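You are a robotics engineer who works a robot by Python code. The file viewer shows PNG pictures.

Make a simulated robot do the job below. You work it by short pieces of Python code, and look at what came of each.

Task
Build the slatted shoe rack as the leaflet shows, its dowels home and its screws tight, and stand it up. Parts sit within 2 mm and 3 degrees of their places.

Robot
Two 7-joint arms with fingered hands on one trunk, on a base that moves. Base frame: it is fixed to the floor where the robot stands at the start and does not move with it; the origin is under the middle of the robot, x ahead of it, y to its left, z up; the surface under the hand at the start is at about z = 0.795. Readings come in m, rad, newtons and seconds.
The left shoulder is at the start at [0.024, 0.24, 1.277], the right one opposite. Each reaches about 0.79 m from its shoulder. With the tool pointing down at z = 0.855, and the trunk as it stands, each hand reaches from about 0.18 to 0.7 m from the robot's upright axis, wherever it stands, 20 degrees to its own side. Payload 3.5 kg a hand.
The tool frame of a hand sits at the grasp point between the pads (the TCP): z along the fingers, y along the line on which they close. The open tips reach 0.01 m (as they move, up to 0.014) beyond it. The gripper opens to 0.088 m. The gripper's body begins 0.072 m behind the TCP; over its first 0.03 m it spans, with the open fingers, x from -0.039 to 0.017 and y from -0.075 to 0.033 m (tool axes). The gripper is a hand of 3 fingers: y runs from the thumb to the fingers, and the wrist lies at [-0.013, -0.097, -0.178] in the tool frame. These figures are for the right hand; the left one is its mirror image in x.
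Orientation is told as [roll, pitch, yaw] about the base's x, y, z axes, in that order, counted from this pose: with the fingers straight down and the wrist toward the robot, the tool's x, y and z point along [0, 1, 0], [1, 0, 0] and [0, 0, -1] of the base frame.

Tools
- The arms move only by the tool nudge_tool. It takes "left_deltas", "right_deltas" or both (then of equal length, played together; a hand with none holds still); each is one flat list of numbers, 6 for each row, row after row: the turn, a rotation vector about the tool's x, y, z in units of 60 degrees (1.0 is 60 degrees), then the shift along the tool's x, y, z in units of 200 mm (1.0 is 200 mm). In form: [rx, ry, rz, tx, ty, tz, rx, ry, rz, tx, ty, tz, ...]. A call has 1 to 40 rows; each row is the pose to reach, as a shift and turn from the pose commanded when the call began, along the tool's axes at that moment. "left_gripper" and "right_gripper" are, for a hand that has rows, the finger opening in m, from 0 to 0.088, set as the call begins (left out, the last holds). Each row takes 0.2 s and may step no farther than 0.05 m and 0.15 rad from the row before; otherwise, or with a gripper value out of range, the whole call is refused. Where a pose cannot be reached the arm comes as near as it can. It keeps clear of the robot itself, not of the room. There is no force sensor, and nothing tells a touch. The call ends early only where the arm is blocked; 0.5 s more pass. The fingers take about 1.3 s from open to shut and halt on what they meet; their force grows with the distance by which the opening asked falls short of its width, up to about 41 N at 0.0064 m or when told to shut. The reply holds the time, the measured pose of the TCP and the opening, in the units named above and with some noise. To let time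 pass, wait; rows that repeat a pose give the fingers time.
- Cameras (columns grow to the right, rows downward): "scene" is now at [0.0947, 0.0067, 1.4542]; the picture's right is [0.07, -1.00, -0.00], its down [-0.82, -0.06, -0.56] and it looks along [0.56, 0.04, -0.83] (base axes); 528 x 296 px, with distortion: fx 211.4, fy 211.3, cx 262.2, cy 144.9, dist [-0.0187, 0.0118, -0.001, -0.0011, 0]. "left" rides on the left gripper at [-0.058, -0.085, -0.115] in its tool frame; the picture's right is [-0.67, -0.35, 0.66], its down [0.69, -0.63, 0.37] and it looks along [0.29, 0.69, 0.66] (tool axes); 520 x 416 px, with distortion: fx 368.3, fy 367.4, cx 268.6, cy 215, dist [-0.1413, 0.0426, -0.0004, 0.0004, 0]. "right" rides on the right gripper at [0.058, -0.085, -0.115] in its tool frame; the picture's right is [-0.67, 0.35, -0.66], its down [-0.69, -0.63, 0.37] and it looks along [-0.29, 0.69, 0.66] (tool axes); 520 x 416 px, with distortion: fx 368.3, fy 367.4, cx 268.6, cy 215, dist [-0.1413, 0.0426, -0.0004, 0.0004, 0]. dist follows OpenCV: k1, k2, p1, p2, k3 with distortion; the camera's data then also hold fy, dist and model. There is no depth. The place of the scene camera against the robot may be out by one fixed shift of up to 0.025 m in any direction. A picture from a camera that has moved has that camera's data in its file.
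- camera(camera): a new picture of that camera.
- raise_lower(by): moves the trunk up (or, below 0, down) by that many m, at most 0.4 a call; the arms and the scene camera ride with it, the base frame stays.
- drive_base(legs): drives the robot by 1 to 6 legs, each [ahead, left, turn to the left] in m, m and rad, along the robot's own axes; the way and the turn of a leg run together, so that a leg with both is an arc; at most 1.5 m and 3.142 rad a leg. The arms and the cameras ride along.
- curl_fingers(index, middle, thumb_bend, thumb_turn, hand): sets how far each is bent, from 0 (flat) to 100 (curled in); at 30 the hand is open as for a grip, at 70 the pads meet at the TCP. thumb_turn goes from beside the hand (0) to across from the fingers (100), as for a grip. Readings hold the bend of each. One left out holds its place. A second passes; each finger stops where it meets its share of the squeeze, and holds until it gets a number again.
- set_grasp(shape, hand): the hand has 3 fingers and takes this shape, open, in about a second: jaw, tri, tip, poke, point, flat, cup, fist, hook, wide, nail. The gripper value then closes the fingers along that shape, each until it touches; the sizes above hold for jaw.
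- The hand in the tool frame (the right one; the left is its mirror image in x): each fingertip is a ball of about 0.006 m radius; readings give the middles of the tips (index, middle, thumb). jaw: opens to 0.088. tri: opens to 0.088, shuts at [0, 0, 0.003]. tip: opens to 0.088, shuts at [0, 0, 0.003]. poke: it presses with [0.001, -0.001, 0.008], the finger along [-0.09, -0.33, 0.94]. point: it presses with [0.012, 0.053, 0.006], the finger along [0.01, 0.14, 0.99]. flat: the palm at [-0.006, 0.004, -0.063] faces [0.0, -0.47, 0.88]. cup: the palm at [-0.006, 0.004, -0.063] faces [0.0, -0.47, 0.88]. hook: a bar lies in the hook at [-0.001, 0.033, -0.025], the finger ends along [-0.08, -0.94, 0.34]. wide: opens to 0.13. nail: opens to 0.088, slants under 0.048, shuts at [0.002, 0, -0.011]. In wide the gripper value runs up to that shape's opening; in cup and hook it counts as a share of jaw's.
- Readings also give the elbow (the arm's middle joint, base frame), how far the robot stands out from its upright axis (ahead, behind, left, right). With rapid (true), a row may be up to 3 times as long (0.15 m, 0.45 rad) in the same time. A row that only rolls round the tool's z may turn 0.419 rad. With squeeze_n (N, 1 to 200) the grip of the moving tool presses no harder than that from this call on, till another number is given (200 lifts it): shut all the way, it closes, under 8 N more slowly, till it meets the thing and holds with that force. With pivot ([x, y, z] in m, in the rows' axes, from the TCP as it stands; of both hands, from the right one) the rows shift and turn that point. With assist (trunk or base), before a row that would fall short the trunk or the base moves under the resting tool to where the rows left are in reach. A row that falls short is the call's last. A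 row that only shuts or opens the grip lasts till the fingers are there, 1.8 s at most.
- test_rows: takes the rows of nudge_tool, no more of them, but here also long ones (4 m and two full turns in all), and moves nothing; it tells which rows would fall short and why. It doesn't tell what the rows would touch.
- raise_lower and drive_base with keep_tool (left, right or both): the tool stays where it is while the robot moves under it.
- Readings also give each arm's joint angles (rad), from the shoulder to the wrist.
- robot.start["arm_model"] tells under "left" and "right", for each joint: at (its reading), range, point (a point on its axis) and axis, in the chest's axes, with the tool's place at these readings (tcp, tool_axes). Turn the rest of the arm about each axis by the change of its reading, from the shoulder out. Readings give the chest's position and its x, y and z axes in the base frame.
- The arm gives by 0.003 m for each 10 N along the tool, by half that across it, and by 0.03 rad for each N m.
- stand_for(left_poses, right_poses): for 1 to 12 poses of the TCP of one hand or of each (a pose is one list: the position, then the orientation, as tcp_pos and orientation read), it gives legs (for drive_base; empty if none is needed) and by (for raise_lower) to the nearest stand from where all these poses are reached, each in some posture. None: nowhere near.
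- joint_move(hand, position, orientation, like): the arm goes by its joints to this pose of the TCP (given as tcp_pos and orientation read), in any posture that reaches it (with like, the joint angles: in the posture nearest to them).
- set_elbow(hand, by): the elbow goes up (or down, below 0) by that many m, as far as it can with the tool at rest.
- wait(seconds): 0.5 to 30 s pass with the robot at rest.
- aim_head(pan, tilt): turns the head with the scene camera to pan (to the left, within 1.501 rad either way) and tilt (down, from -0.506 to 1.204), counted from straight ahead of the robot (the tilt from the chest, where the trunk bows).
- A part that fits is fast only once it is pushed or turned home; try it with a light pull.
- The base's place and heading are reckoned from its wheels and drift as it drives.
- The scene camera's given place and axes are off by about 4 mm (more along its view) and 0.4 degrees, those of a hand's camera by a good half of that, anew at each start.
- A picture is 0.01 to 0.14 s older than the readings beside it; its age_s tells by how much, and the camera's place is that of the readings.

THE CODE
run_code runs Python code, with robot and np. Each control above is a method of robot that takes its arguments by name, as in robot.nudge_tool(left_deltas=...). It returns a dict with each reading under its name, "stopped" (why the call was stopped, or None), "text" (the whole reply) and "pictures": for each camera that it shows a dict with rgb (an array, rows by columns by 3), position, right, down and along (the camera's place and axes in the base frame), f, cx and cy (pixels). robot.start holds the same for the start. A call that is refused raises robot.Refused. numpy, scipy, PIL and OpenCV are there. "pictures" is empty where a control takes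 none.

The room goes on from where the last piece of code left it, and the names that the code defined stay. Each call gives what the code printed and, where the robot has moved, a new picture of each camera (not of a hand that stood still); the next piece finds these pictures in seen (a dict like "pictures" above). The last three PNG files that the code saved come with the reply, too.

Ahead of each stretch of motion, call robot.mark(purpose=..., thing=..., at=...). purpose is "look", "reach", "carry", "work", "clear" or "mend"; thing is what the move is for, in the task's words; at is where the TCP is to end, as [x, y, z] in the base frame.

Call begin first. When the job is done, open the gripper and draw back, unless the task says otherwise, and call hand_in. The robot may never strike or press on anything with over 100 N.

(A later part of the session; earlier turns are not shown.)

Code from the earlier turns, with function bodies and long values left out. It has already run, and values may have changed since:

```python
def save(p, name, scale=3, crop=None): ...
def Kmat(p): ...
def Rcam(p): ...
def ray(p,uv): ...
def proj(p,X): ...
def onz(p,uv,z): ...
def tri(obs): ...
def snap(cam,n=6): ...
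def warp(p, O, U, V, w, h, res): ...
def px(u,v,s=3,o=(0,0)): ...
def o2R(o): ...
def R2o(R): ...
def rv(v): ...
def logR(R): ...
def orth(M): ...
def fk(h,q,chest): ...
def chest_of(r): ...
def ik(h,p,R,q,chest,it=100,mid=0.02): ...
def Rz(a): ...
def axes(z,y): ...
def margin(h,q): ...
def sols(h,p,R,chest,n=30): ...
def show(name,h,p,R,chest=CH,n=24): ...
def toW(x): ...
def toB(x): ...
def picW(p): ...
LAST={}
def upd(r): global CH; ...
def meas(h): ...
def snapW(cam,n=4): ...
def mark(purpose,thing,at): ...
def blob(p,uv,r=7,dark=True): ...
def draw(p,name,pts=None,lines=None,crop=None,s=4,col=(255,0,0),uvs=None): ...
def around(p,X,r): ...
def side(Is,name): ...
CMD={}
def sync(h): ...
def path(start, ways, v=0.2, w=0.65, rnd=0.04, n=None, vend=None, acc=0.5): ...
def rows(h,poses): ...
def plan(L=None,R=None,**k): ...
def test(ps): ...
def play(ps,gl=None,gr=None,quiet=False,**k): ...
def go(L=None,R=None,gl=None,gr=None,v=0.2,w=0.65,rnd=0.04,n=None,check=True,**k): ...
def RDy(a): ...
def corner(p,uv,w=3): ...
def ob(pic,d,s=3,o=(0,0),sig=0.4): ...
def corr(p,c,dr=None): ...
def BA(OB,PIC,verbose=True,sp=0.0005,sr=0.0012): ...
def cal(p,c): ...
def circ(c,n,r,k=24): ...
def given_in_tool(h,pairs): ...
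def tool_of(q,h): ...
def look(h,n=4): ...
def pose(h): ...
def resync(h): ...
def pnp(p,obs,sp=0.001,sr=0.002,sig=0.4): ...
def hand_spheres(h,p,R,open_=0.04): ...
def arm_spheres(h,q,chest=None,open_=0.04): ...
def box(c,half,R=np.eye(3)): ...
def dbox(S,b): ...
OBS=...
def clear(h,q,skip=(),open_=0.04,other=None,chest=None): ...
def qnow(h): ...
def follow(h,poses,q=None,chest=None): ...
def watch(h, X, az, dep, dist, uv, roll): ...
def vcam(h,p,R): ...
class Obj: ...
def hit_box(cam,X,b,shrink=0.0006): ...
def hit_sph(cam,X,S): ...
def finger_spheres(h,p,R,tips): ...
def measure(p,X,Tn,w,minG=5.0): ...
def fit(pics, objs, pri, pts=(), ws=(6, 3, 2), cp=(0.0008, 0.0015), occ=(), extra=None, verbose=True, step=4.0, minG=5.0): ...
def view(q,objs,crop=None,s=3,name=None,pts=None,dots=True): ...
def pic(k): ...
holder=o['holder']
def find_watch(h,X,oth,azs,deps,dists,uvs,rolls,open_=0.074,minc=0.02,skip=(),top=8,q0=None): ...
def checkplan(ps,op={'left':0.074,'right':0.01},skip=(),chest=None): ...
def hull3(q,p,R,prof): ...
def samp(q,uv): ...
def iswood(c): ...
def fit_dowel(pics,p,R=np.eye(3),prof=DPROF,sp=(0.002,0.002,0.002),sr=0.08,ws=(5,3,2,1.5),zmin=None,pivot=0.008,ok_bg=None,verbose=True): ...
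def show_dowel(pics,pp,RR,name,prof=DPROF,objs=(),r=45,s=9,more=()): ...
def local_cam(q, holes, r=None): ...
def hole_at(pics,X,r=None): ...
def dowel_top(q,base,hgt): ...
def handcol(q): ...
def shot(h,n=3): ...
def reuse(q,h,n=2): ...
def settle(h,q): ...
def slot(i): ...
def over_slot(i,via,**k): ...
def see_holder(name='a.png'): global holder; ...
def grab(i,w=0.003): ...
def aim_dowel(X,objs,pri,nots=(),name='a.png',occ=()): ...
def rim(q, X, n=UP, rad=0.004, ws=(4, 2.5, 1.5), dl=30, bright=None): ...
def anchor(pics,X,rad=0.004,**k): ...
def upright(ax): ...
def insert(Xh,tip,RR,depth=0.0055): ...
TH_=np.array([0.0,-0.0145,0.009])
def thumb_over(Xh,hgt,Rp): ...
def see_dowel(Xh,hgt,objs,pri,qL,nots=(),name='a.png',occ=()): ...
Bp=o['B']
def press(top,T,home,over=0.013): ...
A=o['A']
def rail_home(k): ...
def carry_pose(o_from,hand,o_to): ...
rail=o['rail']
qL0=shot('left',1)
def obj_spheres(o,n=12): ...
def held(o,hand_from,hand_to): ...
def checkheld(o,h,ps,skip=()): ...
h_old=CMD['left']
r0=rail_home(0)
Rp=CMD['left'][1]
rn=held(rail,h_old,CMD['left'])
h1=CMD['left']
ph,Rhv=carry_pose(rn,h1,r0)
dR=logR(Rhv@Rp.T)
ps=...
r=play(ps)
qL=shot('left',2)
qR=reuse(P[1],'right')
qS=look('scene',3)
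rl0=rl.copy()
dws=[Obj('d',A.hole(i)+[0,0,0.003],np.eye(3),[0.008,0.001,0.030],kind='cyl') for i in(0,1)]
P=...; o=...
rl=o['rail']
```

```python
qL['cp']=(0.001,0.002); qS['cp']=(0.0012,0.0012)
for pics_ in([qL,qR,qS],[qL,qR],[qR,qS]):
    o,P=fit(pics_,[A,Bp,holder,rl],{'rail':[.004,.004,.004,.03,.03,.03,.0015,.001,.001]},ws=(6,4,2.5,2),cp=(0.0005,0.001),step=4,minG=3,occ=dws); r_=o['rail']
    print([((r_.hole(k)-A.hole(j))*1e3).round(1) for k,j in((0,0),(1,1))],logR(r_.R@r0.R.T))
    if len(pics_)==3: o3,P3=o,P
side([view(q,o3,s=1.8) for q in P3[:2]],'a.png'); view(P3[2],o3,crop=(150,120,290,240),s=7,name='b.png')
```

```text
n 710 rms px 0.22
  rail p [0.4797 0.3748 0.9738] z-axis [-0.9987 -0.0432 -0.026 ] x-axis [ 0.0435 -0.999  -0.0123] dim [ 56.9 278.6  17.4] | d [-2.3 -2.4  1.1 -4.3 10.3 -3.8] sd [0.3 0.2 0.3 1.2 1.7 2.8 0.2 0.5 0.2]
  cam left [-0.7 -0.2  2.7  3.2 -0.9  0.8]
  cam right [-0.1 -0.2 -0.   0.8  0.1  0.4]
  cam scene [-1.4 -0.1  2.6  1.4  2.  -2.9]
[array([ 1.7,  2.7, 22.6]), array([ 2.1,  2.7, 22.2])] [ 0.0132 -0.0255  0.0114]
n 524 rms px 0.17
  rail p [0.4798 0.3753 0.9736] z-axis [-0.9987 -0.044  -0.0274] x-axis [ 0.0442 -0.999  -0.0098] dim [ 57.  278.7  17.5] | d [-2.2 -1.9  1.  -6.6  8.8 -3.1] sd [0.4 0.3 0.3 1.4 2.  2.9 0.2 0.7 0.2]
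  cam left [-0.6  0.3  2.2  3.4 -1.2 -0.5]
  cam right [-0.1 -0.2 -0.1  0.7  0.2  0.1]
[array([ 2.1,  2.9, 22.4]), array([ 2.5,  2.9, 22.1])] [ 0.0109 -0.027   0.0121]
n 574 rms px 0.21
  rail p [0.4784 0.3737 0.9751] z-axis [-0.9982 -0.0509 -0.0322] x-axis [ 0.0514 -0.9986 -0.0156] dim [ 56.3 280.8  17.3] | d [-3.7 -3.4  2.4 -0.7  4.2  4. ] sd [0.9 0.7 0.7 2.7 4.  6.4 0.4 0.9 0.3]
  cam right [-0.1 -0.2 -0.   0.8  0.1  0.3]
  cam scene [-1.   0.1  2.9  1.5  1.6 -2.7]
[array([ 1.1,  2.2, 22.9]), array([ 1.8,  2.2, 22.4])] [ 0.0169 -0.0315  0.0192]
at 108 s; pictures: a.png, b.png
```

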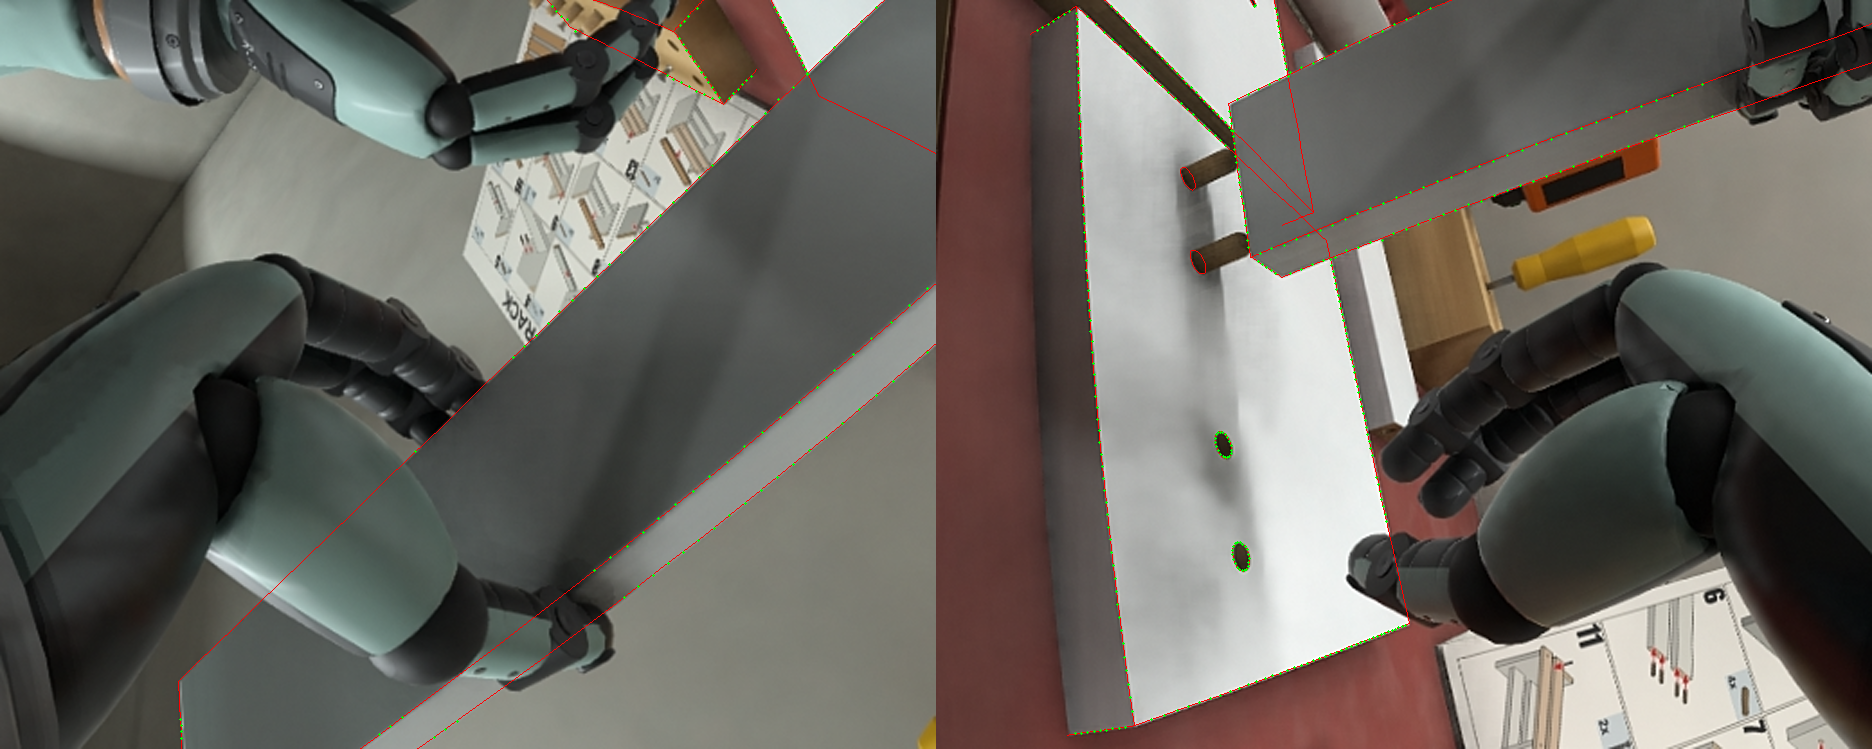

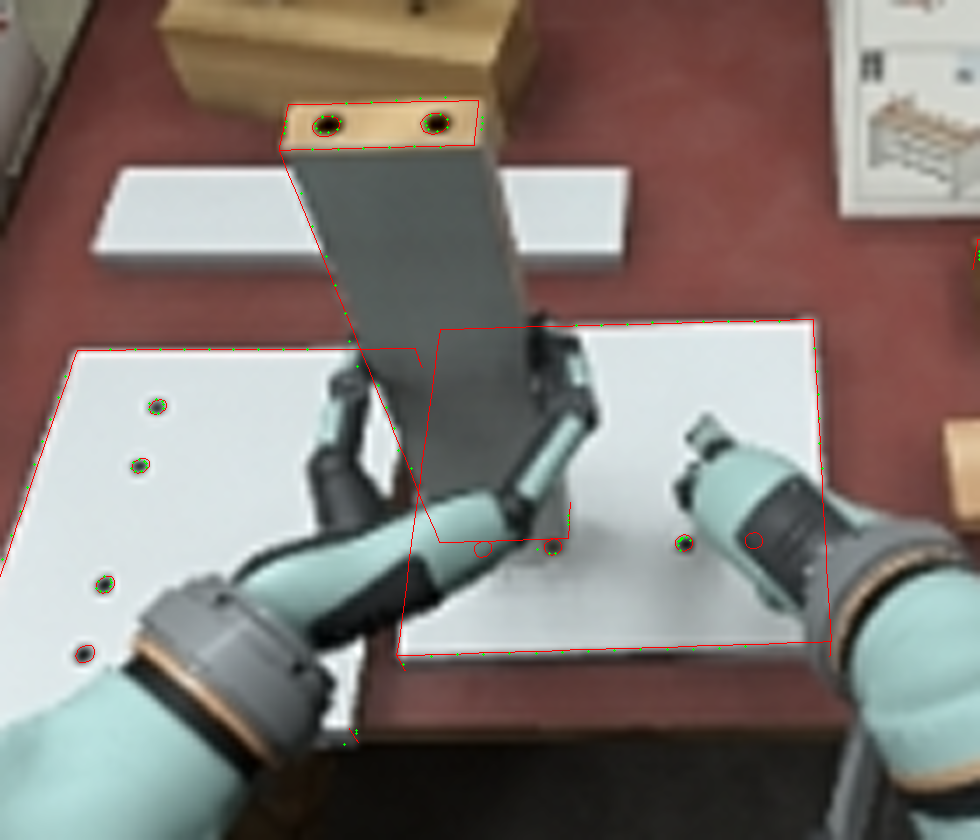

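```python
RB={'v':0.0012}
def curves(s,cam):
    c=(cam-s.p)@s.R; out=[]; rb=getattr(s,'rb',RB['v'])
    if s.kind=='box':
        for a in range(3):
            b,d=(a+1)%3,(a+2)%3
            for sb in(-1,1):
                for sd in(-1,1):
                    vb=sb*c[b]-s.dim[b]/2; vd=sd*c[d]-s.dim[d]/2
                    if vb>0 or vd>0:
                        tag=['0']*3; tag[b]='+' if sb>0 else '-'; tag[d]='+' if sd>0 else '-'; tag=''.join(tag)
                        if tag in s.skip: continue
                        inner=vb>0 and vd>0; nn=np.array([1,1.])/np.sqrt(2) if inner else np.abs([vd,vb])/np.hypot(vb,vd)
                        def fn(o,t,cam,a=a,b=b,d=d,sb=sb,sd=sd,nn=nn):
                            X=np.zeros((len(t),3)); X[:,a]=(t-.5)*o.dim[a]; X[:,b]=sb*(o.dim[b]/2-rb*(1-nn[0])); X[:,d]=sd*(o.dim[d]/2-rb*(1-nn[1])); return o.W(X)
                        thin=any(0<v*s.dim[k]/(np.linalg.norm(c)**2)*368<2.0 for v,k in((vb,d),(vd,b)))
                        if not (thin and inner): out.append((tag+('i' if inner else ''),fn))
        k=Obj(s.name,s.p,s.R,s.dim,s.holes,'holes',s.skip); return out+_curves(k,cam)
    return _curves(s,cam)
if not hasattr(Obj,'_c'): _curves=Obj.curves; Obj._c=True
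Obj.curves=curves
for rb in(0.0008,0.0012,0.0016):
    RB['v']=rb
    o,P=fit([qL,qR,qS],[A,Bp,holder,rl],{'A':[.0005,.0005,.0005,0,0,.002,0,0,0],'B':[.0005,.0005,.0005,0,0,.002,0,0,0],'rail':[.004,.004,.004,.03,.03,.03,.0007,.001,.0005]},ws=(6,4,2.5,2),cp=(0.0005,0.001),step=4,minG=3,occ=dws,verbose=False); r_=o['rail']
    print(rb,r_.dim*1e3,[((r_.hole(k)-o['A'].hole(j))*1e3).round(1) for k,j in((0,0),(1,1))],logR(r_.R@r0.R.T),(o['A'].p-A.p)*1e3)
```

```text
0.0008 [ 57.3406 279.1699  17.8215] [array([ 2.1,  2.8, 22. ]), array([ 2.4,  2.8, 21.6])] [ 0.0132 -0.0256  0.0105] [-0.4675 -0.1442  0.0182]
0.0012 [ 57.5577 279.2837  17.9828] [array([ 2.1,  2.8, 21.8]), array([ 2.4,  2.8, 21.4])] [ 0.0132 -0.0256  0.0102] [-0.5718 -0.1409  0.0971]
0.0016 [ 57.7833 279.3025  18.1557] [array([ 2.2,  2.7, 21.6]), array([ 2.5,  2.7, 21.2])] [ 0.0131 -0.0255  0.0098] [-0.6673 -0.1423  0.1793]
at 108 s; pictures: none, as the robot has not moved
```

```python
RB['v']=0.0014
def fit_rail(rl,qR0,others,k,nots,name='a.png',ws=(6,4,2.5,2),dws=(),freeA=True):
    qL=shot('left',2); qR=reuse(qR0,'right'); qR['not']=set(nots); qL['not']=set(nots); qS=look('scene',3); qS['cam']='scene'; qS['not']=set(nots)
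    qS['S']=np.concatenate([arm_spheres(h,qnow(h),open_=0.06) for h in('left','right')]); qL['cp']=(0.001,0.002); qS['cp']=(0.0012,0.0012)
    pri={rl.name:[.004,.004,.004,.03,.03,.03,.0006,.0008,.0004]}
    if freeA: pri['A']=[.001,.001,.0003,0,0,.005,0,0,0]
    rl=rl.copy(); rl.dim=np.array([0.058,0.280,0.018])
    o,P=fit([qL,qR,qS],[A]+others+[rl],pri,ws=ws,cp=(0.0005,0.001),step=4,minG=3,occ=dws); r_=o[rl.name]
    print('holes mm',[((r_.hole(j)-o['A'].hole(2*k+j))*1e3).round(1) for j in(0,1)],'rot',logR(r_.R@rail_home(k).R.T))
    view(P[1],o,crop=around(P[1],o['A'].W([-0.036,0.046*(1-2*k),0.03]),85),s=6,name=name); return o,P
def rail_target(r_,k,hgt):
    t=rail_home(k); t.p=t.p+[0,0,hgt-0.0005+(r_.dim[1]-0.279)/2+0.0005]; t.dim=r_.dim; return t
o,P=fit([qL,qR,qS],[A,Bp,holder,rl],{'A':[.0005,.0005,.0005,0,0,.002,0,0,0],'B':[.0005,.0005,.0005,0,0,.002,0,0,0],'rail':[.004,.004,.004,.03,.03,.03,.0007,.001,.0005]},ws=(4,2.5,2),cp=(0.0005,0.001),step=4,minG=3,occ=dws,verbose=False)
rl=o['rail']; A=o['A']; Bp=o['B']; CMD['left']=tool_of(P[0],'left')
t=rail_target(rl,0,0.021); p1=carry_pose(rl,CMD['left'],t); print(p1[0]-CMD['left'][0])
mark('carry','rail',p1[0]); go(L=[p1],n=3)
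N01=[('A','h0'),('A','h1')]
o,P=fit_rail(t,P[1],[Bp,holder],0,N01,dws=dws); rl=o[t.name]; A=o['A']
```

```text
[ 0.0015 -0.0008 -0.0004]
left n 3 at [0.4793 0.3758 0.9831] err mm [-0.2  2.   2.3] rot [0.001 0.003 0.001] grip 0.0436 q [ 0.3   0.88 -1.14  2.11 -1.04 -0.73  0.52]
["left joints allow a turn about the tool's z of: [3.142, -1.92]"]
n 720 rms px 0.23
  A p [0.5179 0.3289 0.8033] z-axis [0. 0. 1.] x-axis [0.9995 0.0326 0.    ] dim [170. 190.  18.] | d [-0.3 -0.1  0.1  0.   0.   0.3] sd [0.3 0.2 0.1 0.  0.  1.  0.  0.  0. ]
  rail0 p [0.4803 0.374  0.9735] z-axis [-0.9994 -0.035  -0.0013] x-axis [ 0.035  -0.9994 -0.0036] dim [ 57.7 280.   18. ] | d [-0.4  0.2  0.6  3.7 -1.2  2.8] sd [0.4 0.3 0.4 1.2 1.7 3.2 0.2 0.6 0.2]
  cam left [-0.2 -0.8  2.7  2.4  0.3  2. ]
  cam right [-0.1  0.1 -0.2  0.1 -0.  -0.2]
  cam scene [-1.6  0.1  2.4  1.1  2.  -2.8]
holes mm [array([ 0. ,  0.8, 21.2]), array([ 0.1,  0.8, 21.1])] rot [ 0.0037 -0.0012  0.0028]
at 109 s; pictures: scene, a.png
```

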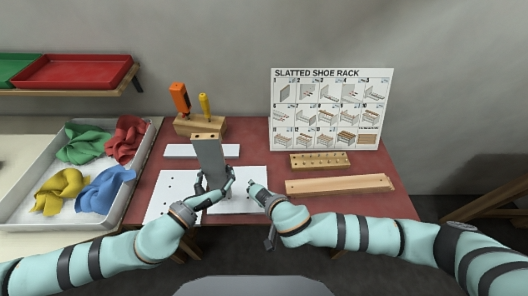

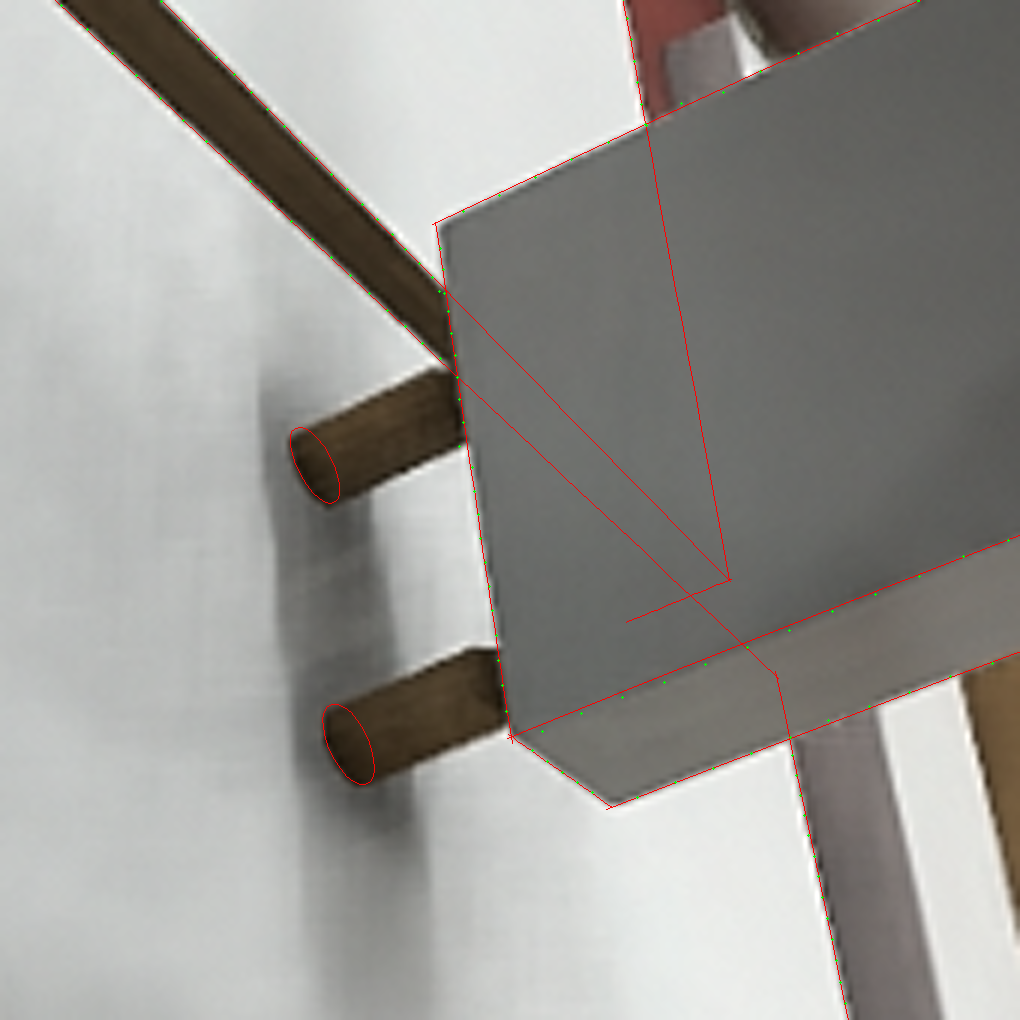

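```python
t=rail_target(rl,0,0.020); p1=carry_pose(rl,CMD['left'],t)
mark('work','rail',p1[0]-[0,0,0.009])
r=play({'left':[p1]+[(p1[0]-[0,0,d],p1[1]) for d in(0.001,0.0025,0.004,0.0055,0.007,0.008,0.009)]}); print(r['left_fingertips'])
t.p=t.p-[0,0,0.006]
o,P=fit_rail(t,P[1],[Bp,holder],0,N01,dws=dws,ws=(8,5,3,2)); rl=o[t.name]; A=o['A']
```

```text
left n 8 at [0.4805 0.3776 0.9757] err mm [0.8 4.1 5. ] rot [-0.003  0.001  0.004] grip 0.0435 q [ 0.29  0.86 -1.14  2.08 -1.1  -0.72  0.56]
["left joints allow a turn about the tool's z of: [3.142, -1.92]"]
[[-0.0037, 0.031, 0.0028], [0.0102, 0.0317, 0.0033], [0.0027, -0.0317, 0.0025]]
n 722 rms px 0.23
  A p [0.518  0.3288 0.8033] z-axis [0. 0. 1.] x-axis [0.9995 0.0331 0.    ] dim [170. 190.  18.] | d [ 0.1 -0.1 -0.   0.   0.   0.5] sd [0.3 0.2 0.1 0.  0.  1.  0.  0.  0. ]
  rail0 p [0.4807 0.3733 0.9665] z-axis [-0.9991 -0.0413 -0.0009] x-axis [ 0.0413 -0.9991 -0.0027] dim [ 57.8 279.9  17.9] | d [ 0.3 -0.4  0.2  2.7 -0.8  8.8] sd [0.4 0.3 0.4 1.1 1.6 3.1 0.2 0.6 0.2]
  cam left [-0.1 -1.4  2.3  2.2  0.2  1.5]
  cam right [-0.6  0.1 -0.3  0.4 -0.1  0.2]
  cam scene [-1.7  0.   2.5  1.1  2.1 -2.9]
holes mm [array([ 0.2,  0.1, 14.3]), array([ 0.4,  0.1, 14.2])] rot [ 0.0027 -0.0008  0.0088]
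at 111 s; pictures: scene, left, a.png
```

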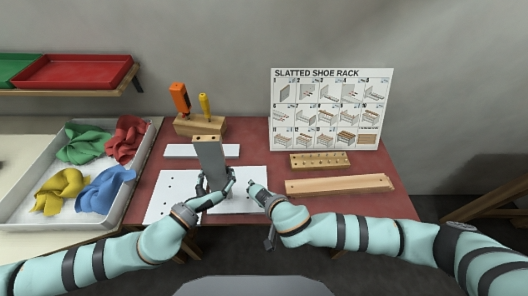

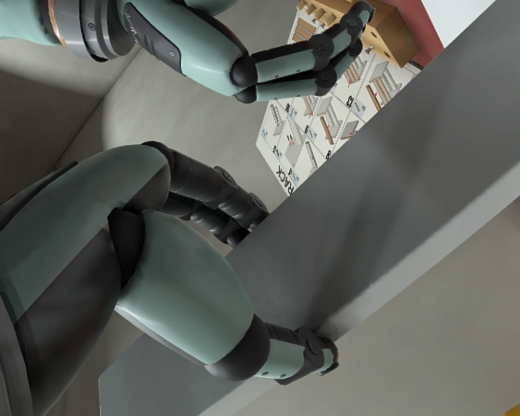

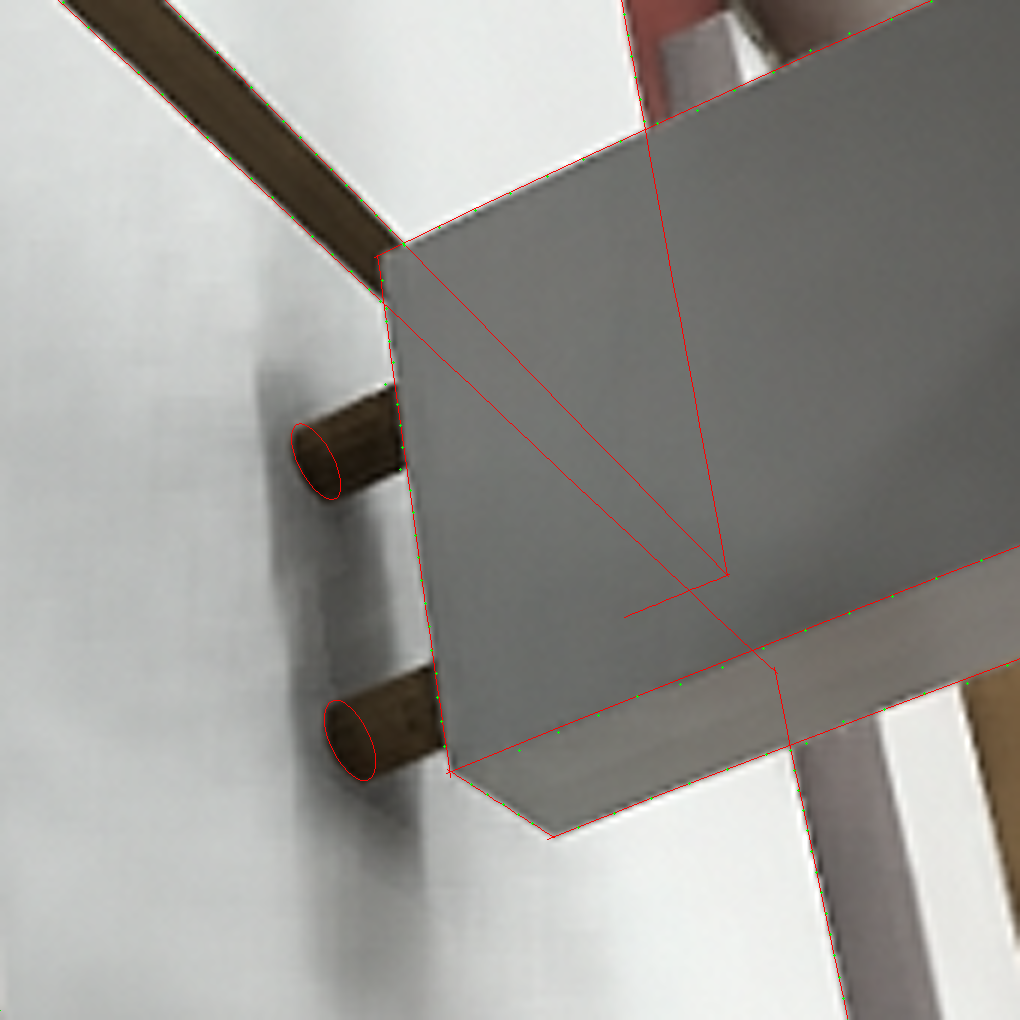

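```python
OBS['rail0']=rl.box()
rtop=rl.W([0,0.14,0]); print(rtop)
for yaw in(20,35,50):
    Rt_=RDy(yaw); tg=rtop+[0,0,0.006]-Rt_@TH_
    ps=plan(R=[([0.47,0.22,1.02],RDy(10)),(tg+[0,-0.07,0.03],Rt_),(tg+[0,0,0.012],Rt_),(tg,Rt_)],v=0.22)
    checkplan(ps,op={'left':0.058,'right':0.016})
```

```text
[0.4806 0.3729 1.1065]
right ik err 0.0001 max dq [0.14 0.11 0.12 0.11 0.19 0.23 0.14] end [ 0.98 -0.1  -0.63  1.77  1.18 -2.49  1.69] [(38, 'ot'), (36, 'ot'), (40, 'ot'), (47, 'ot'), (61, 'ot'), (73, 'ot'), (84, 'ot'), (90, 'ot'), (80, 'ra'), (59, 'ra'), (42, 'ra'), (33, 'ra'), (23, 'ra'), (14, 'ra'), (6, 'ra')]
every row is in reach
right ik err 0.0001 max dq [0.12 0.09 0.12 0.1  0.17 0.23 0.11] end [ 0.96 -0.07 -0.59  1.78  1.2  -2.31  1.34] [(38, 'ot'), (36, 'ot'), (40, 'ot'), (47, 'ot'), (61, 'ot'), (73, 'ot'), (84, 'ot'), (90, 'ot'), (77, 'ra'), (53, 'ra'), (37, 'ra'), (30, 'ra'), (23, 'ra'), (14, 'ra'), (6, 'ra')]
every row is in reach
right ik err 0.0001 max dq [0.08 0.09 0.12 0.09 0.17 0.23 0.1 ] end [ 0.97 -0.03 -0.57  1.76  1.3  -2.17  1.05] [(38, 'ot'), (36, 'ot'), (40, 'ot'), (47, 'ot'), (60, 'ot'), (72, 'ot'), (83, 'ot'), (90, 'ot'), (86, 'ra'), (68, 'ra'), (50, 'ra'), (39, 'ra'), (32, 'ra'), (29, 'ra'), (23, 'ra'), (14, 'ra'), (6, 'ra')]
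every row is in reach
at 111 s; pictures: scene
```

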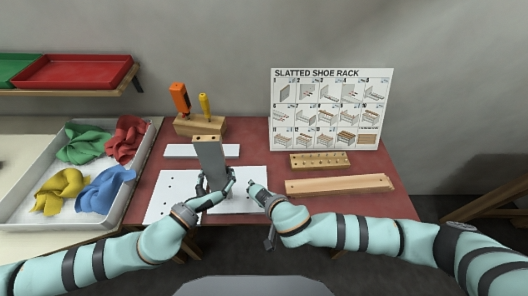

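```python
Rt_=RDy(35); tg=rtop+[0,0,0.008]-Rt_@TH_
mark('reach','rail',tg)
go(R=[([0.47,0.22,1.02],RDy(10)),(tg+[0,-0.07,0.035],Rt_),(tg+[0,0,0.015],Rt_),(tg,Rt_)],v=0.2)
qR=shot('right',2); qL=reuse(P[0],'left'); qR['not']=set(N01)
o,P=fit([qR,qL],[A,Bp,holder,rl],{rl.name:[.001,.001,.001,.004,.004,.004,0,0,0]},ws=(8,5,3,2),cp=(0.0015,0.002),minG=3); a=settle('right',P[0]); rl=o[rl.name]
T=a[0]+a[1]@TH_; print((T-rl.W([0,0.14,0]))*1e3)
view(P[0],o,s=3,name='a.png',pts=[T,rl.W([0,0.14,0])]); print(LAST['text'])
```

```text
right n 16 at [0.4919 0.3843 1.1227] err mm [-0.6  3.1 -0.8] rot [-0.001  0.001 -0.002] grip 0.016 q [ 1.23  0.21 -0.88  1.79  1.37 -2.    1.52]
["right joints allow a turn about the tool's z of: [1.396, -2.443]"]
n 451 rms px 0.27
  rail0 p [0.4813 0.3739 0.9657] z-axis [-0.9991 -0.0428  0.0011] x-axis [ 0.0428 -0.9991  0.0023] dim [ 57.8 279.9  17.9] | d [ 0.5  0.6 -0.9 -5.1  1.8  1.5] sd [0.3 0.3 0.4 1.  1.4 2.  0.  0.  0. ]
  cam right [ 0.4  1.7  0.4 -0.1 -0.9  1.4]
  cam left [ 0.5  0.7 -0.3  1.5  0.3  2.2]
right true-cmd mm [-0.3  0.5 -1.5] mrad [ 2.1  3.7 -5.4]
[-1.1718 -0.7373  7.3726]
clock: 115.0
left_tcp_pos: [0.5344, 0.2962, 0.9757]
left_orientation: [1.549, -0.017, -1.702]
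left_grip_width: 0.0435
left_shape: jaw
left_bend: [47.0, 46.0, 57.0, 100.0]
left_fingertips: [[-0.0037, 0.031, 0.0028], [0.0102, 0.0317, 0.0033], [0.0008, -0.0315, 0.002]]
left_joint angles: [0.286, 0.866, -1.141, 2.08, -1.094, -0.723, 0.555]
left_elbow: [0.3004, 0.6819, 1.0698]
right_tcp_pos: [0.5468, 0.3012, 1.1227]
right_orientation: [0.0, 0.001, 0.449]
right_grip_width: 0.016
right_shape: jaw
right_bend: [63.0, 62.0, 62.0, 100.0]
right_fingertips: [[0.005, 0.0142, 0.0035], [-0.0089, 0.0138, 0.0034], [-0.0006, -0.0139, 0.0023]]
right_joint angles: [1.225, 0.213, -0.876, 1.791, 1.372, -1.998, 1.525]
right_elbow: [0.4056, -0.0095, 1.1872]
right joints allow a turn about the tool's z of: [1.396, -2.443]
trunk travel left (down, up): [-0.352, 0.103]
robot x, y, heading: [0.1237, 0.255, -0.165]
stands out: [0.459, 0.247, 0.518, 0.303]
chest position: [0.1041, 0.2601, 1.2753]
chest axes: [[0.9862, -0.1627, -0.0317], [0.1627, 0.9867, -0.0009], [0.0314, -0.0042, 0.9995]]
head pan, tilt: [-0.002, 0.852]
at 115 s; pictures: scene, right, a.png
```

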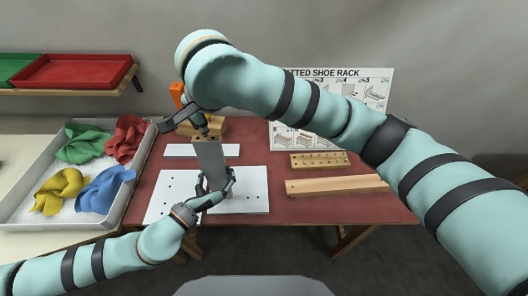

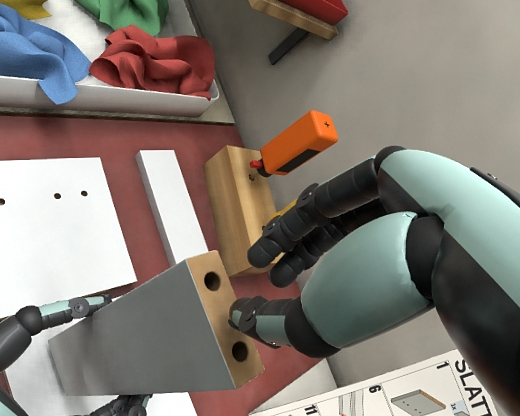

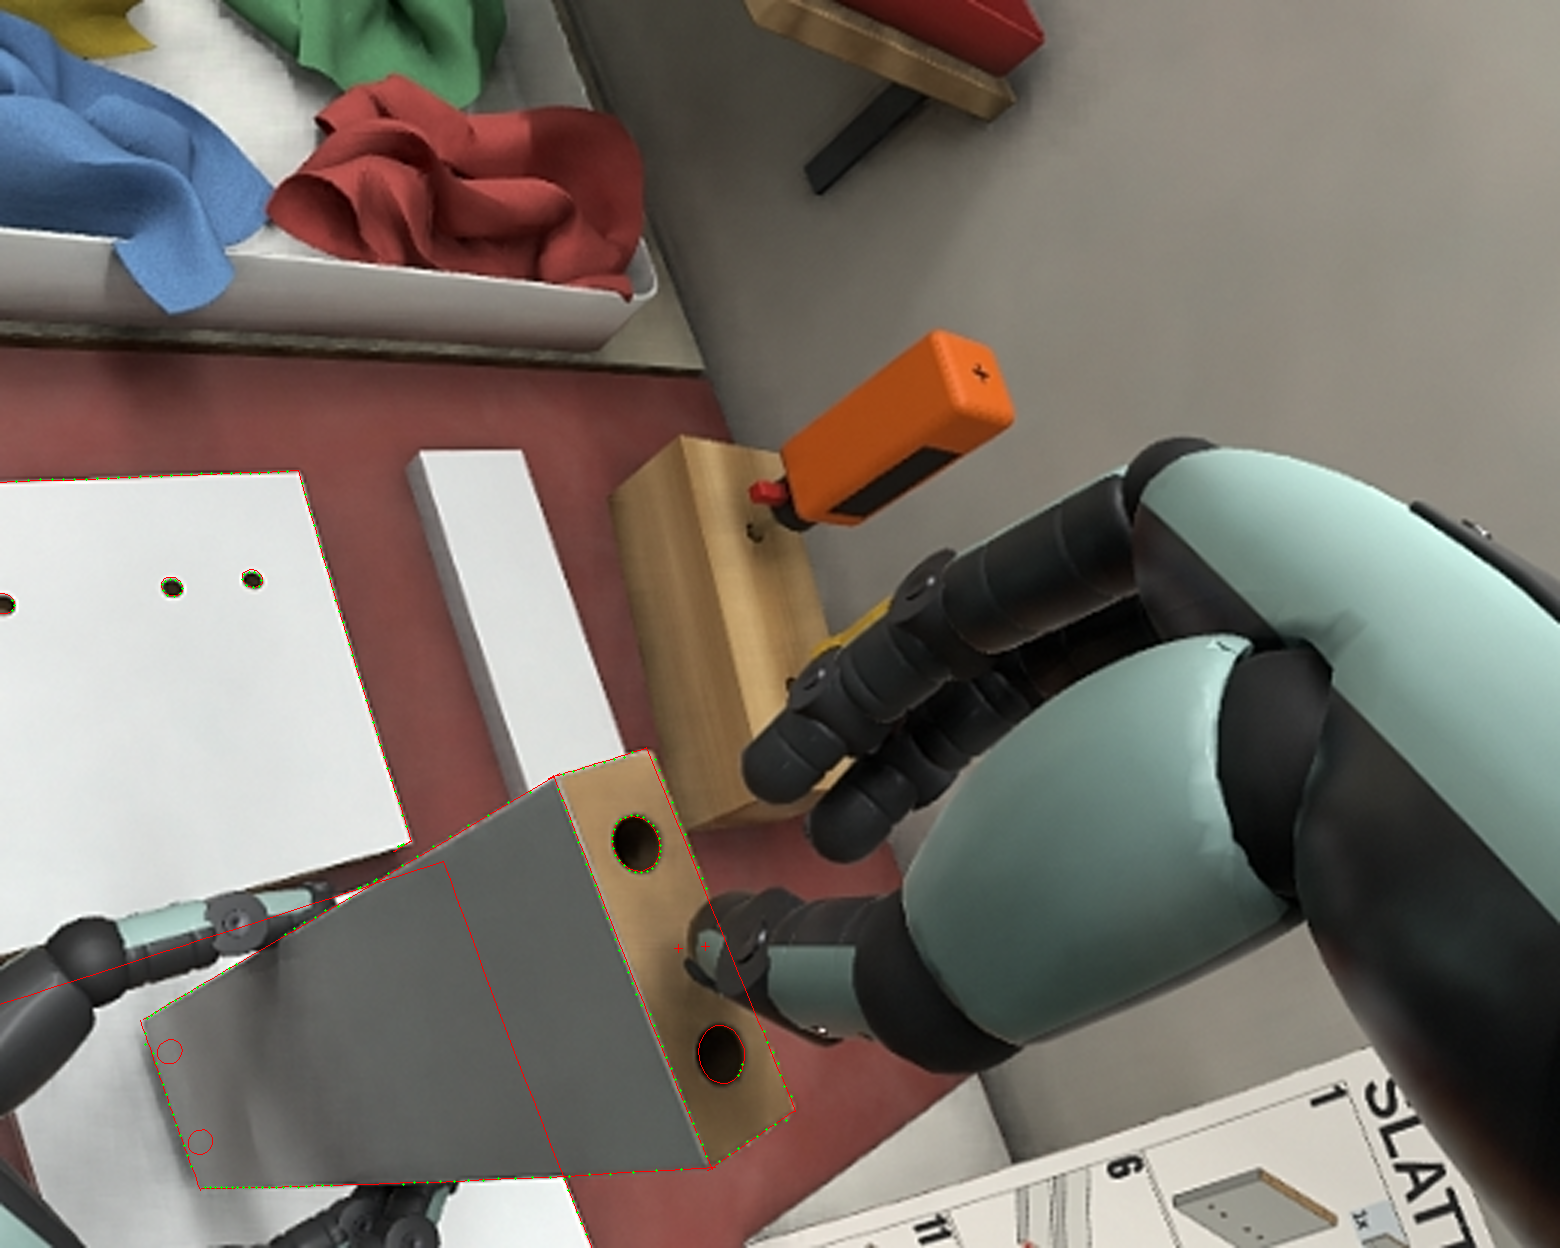

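```python
p0,R0=CMD['right']; p1=p0+(rl.W([0,0.14,0])-T)*[1,1,0]; zc=p0[2]-0.0074; m0=meas('right')[0]-p0
mark('work','rail',[p1[0],p1[1],zc-0.014])
go(R=[([p1[0],p1[1],zc-0.003],R0)],v=0.04,check=False,quiet=True)
qS0=look('scene',1)
def rail_state(rl,k,nots,others):
    qR=shot('right',1); qR['not']=set(nots); qR['cp']=(0.003,0.004); qS=look('scene',2); qS['cam']='scene'; qS['not']=set(nots); qS['cp']=(0.004,0.005)
    qS['S']=np.concatenate([arm_spheres(h,qnow(h),open_=0.06) for h in('left','right')])
    r_=rl.copy(); r_.p[2]=tool_of(qR,'right')[0][2]-0.009-0.14
    o,P=fit([qR,qS],[A]+others+[r_],{rl.name:[.002,.002,.003,.01,.01,.005,0,0,0]},ws=(8,5,3,2),minG=3,verbose=False); r_=o[rl.name]
    print('  holes mm',[((r_.hole(j)-A.hole(2*k+j))*1e3).round(1) for j in(0,1)],'rot',logR(r_.R@rail_home(k).R.T),'thumb-top',((tool_of(P[0],'right')[0]+R0@TH_-r_.W([0,.14,0]))*1e3).round(1)); return o,P
for dz in(0.012,0.022):
    pe=np.array([p1[0],p1[1],zc-dz])
    r=go(R=[(pe,R0)],L=[CMD['left']],gl=0.068,v=0.025,check=False,quiet=True); print(dz,'gives',((meas('right')[0]-pe-m0)*1e3).round(1),r['right_fingertips'][2])
    o,P=rail_state(rl,0,N01,[Bp,holder])
view(P[0],o,s=3,name='a.png')
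```

```text
["right joints allow a turn about the tool's z of: [1.396, -2.443]"]
["left joints allow a turn about the tool's z of: [4.712, -1.92]", "right joints allow a turn about the tool's z of: [1.396, -2.443]"]
0.012 gives [ 0.  -0.7  9.8] [-0.0008, -0.0151, 0.0024]
  holes mm [array([ 0.5, -0. , 10.1]), array([ 0.9, -0. , 10.2])] rot [-0.0009 -0.0003  0.0123] thumb-top [ 0.4 -0.5  0.7]
["left joints allow a turn about the tool's z of: [4.712, -1.92]", "right joints allow a turn about the tool's z of: [1.396, -2.443]"]
0.022 gives [-0.1 -1.9 16. ] [-0.0001, -0.0146, 0.0019]
  holes mm [array([ 0.6, -0.1,  7.5]), array([ 1. , -0.1,  7.6])] rot [-0.001  -0.0034  0.0137] thumb-top [-0.1 -0.8  0.5]
at 122 s; pictures: scene, right, left, a.png
```

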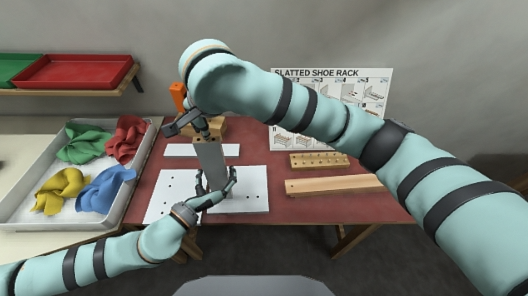

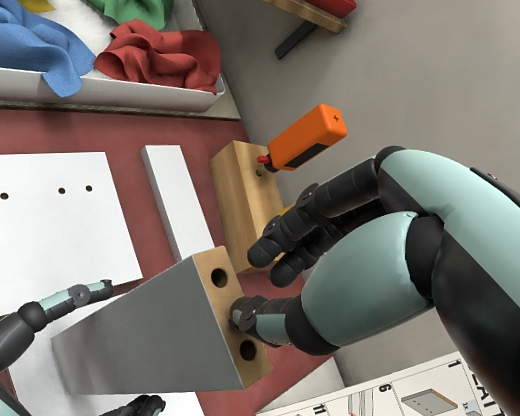

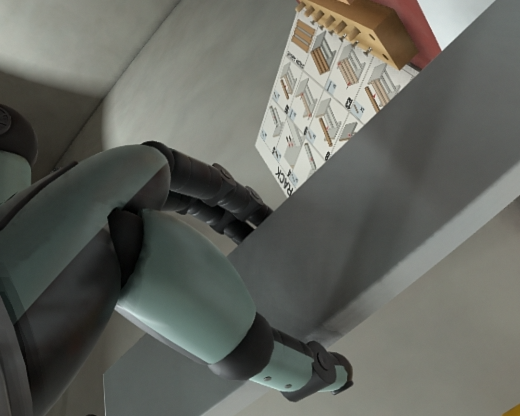

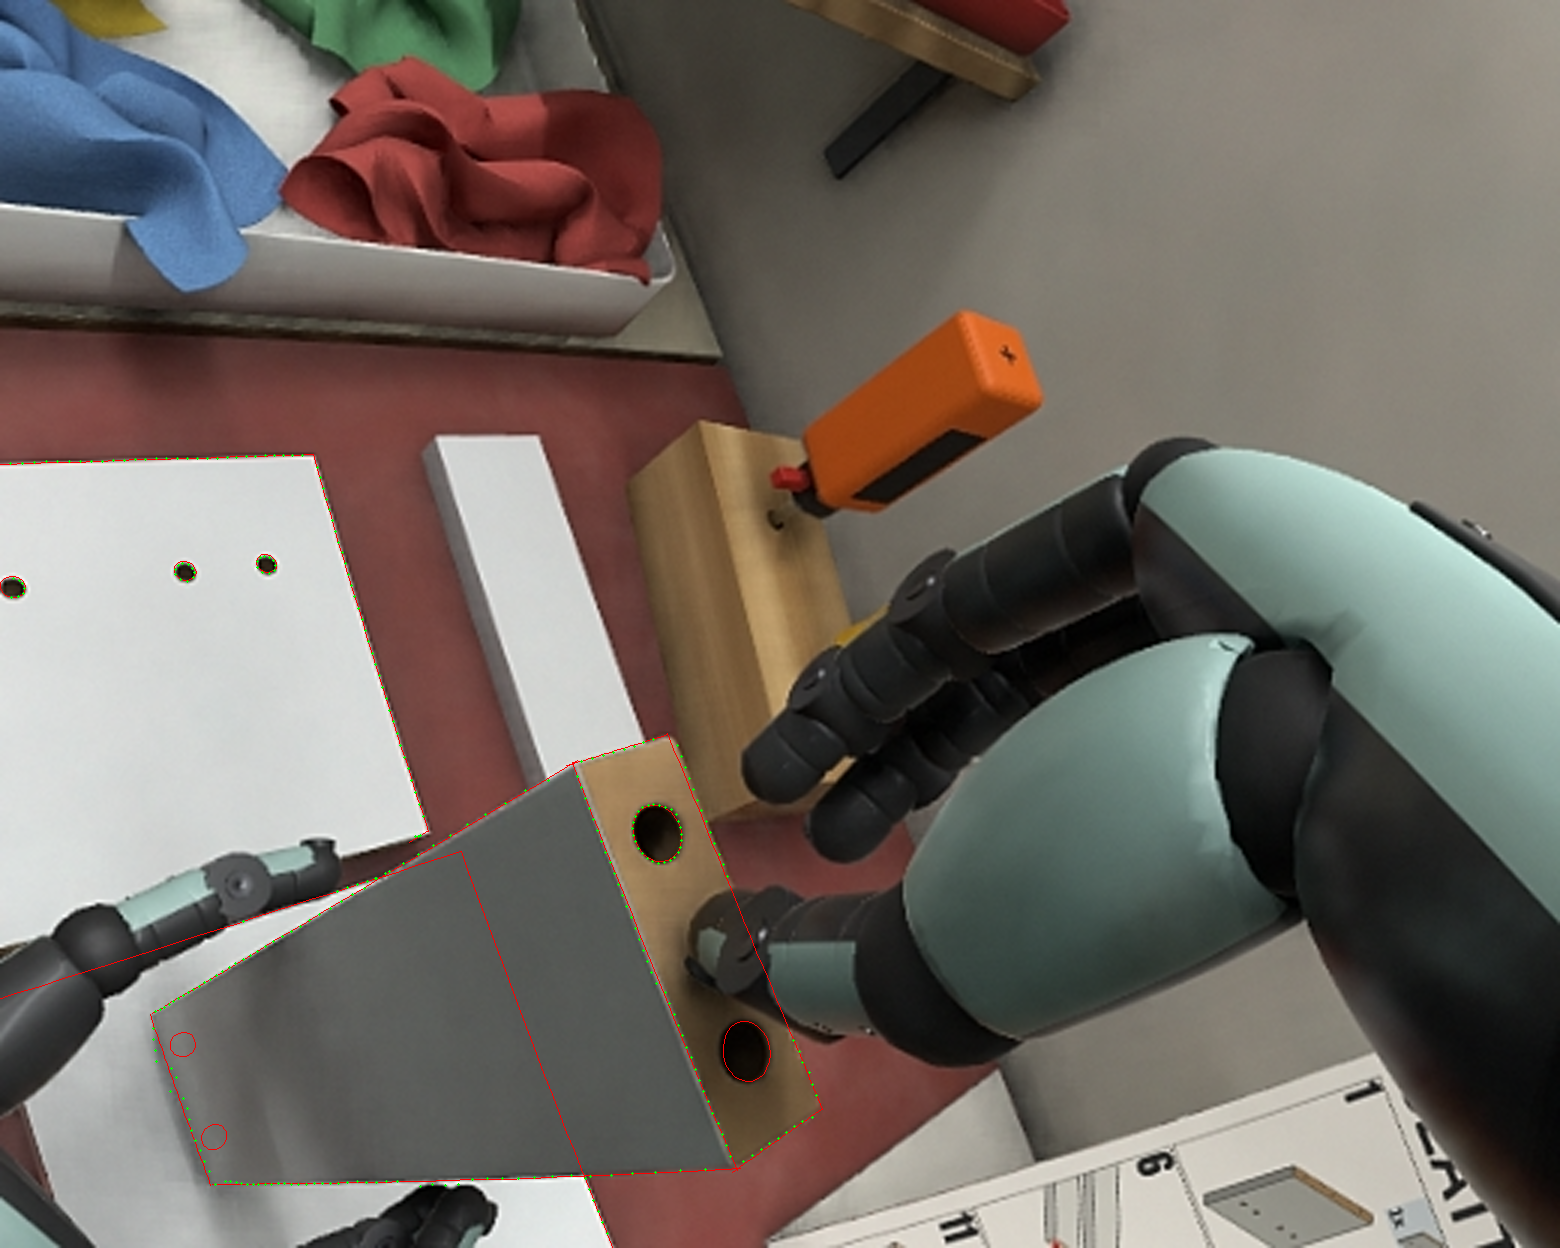

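```python
for dz in(0.029,0.034):
    pe=np.array([p1[0],p1[1],zc-dz])
    r=go(R=[(pe,R0)],v=0.02,check=False,quiet=True); g=(meas('right')[0]-pe-m0)*1e3; print(dz,'gives',g.round(1),r['right_fingertips'][2],logR(meas('right')[1]@R0.T))
    o,P=rail_state(rl,0,N01,[Bp,holder])
    if g[2]>22: break
view(P[0],o,s=3,name='a.png')
```

```text
["right joints allow a turn about the tool's z of: [1.396, -2.443]"]
0.029 gives [-1.4 -1.8 20.1] [-0.0001, -0.0139, 0.0012] [-0.0013  0.0088 -0.0032]
  holes mm [array([0.5, 0.1, 5.3]), array([0.9, 0.1, 5.4])] rot [-0.0026 -0.0023  0.0129] thumb-top [-0.5 -1.5 -0.3]
STOPPED: stopped in row 3 (right hand): the arm was blocked; the commanded pose is now the measured one
["right joints allow a turn about the tool's z of: [1.396, -2.269]", 'stopped in row 3 (right hand): the arm was blocked; the commanded pose is now the measured one']
0.034 gives [ 5.2  2.5 27.2] [0.0019, -0.0254, 0.005] [-0.006   0.019  -0.0032]
  holes mm [array([-0. , -0.1,  4.7]), array([ 0.3, -0.1,  4.7])] rot [-0.0003  0.0003  0.0107] thumb-top [4.8 2.2 1.7]
at 124 s; pictures: scene, right, left, a.png
```

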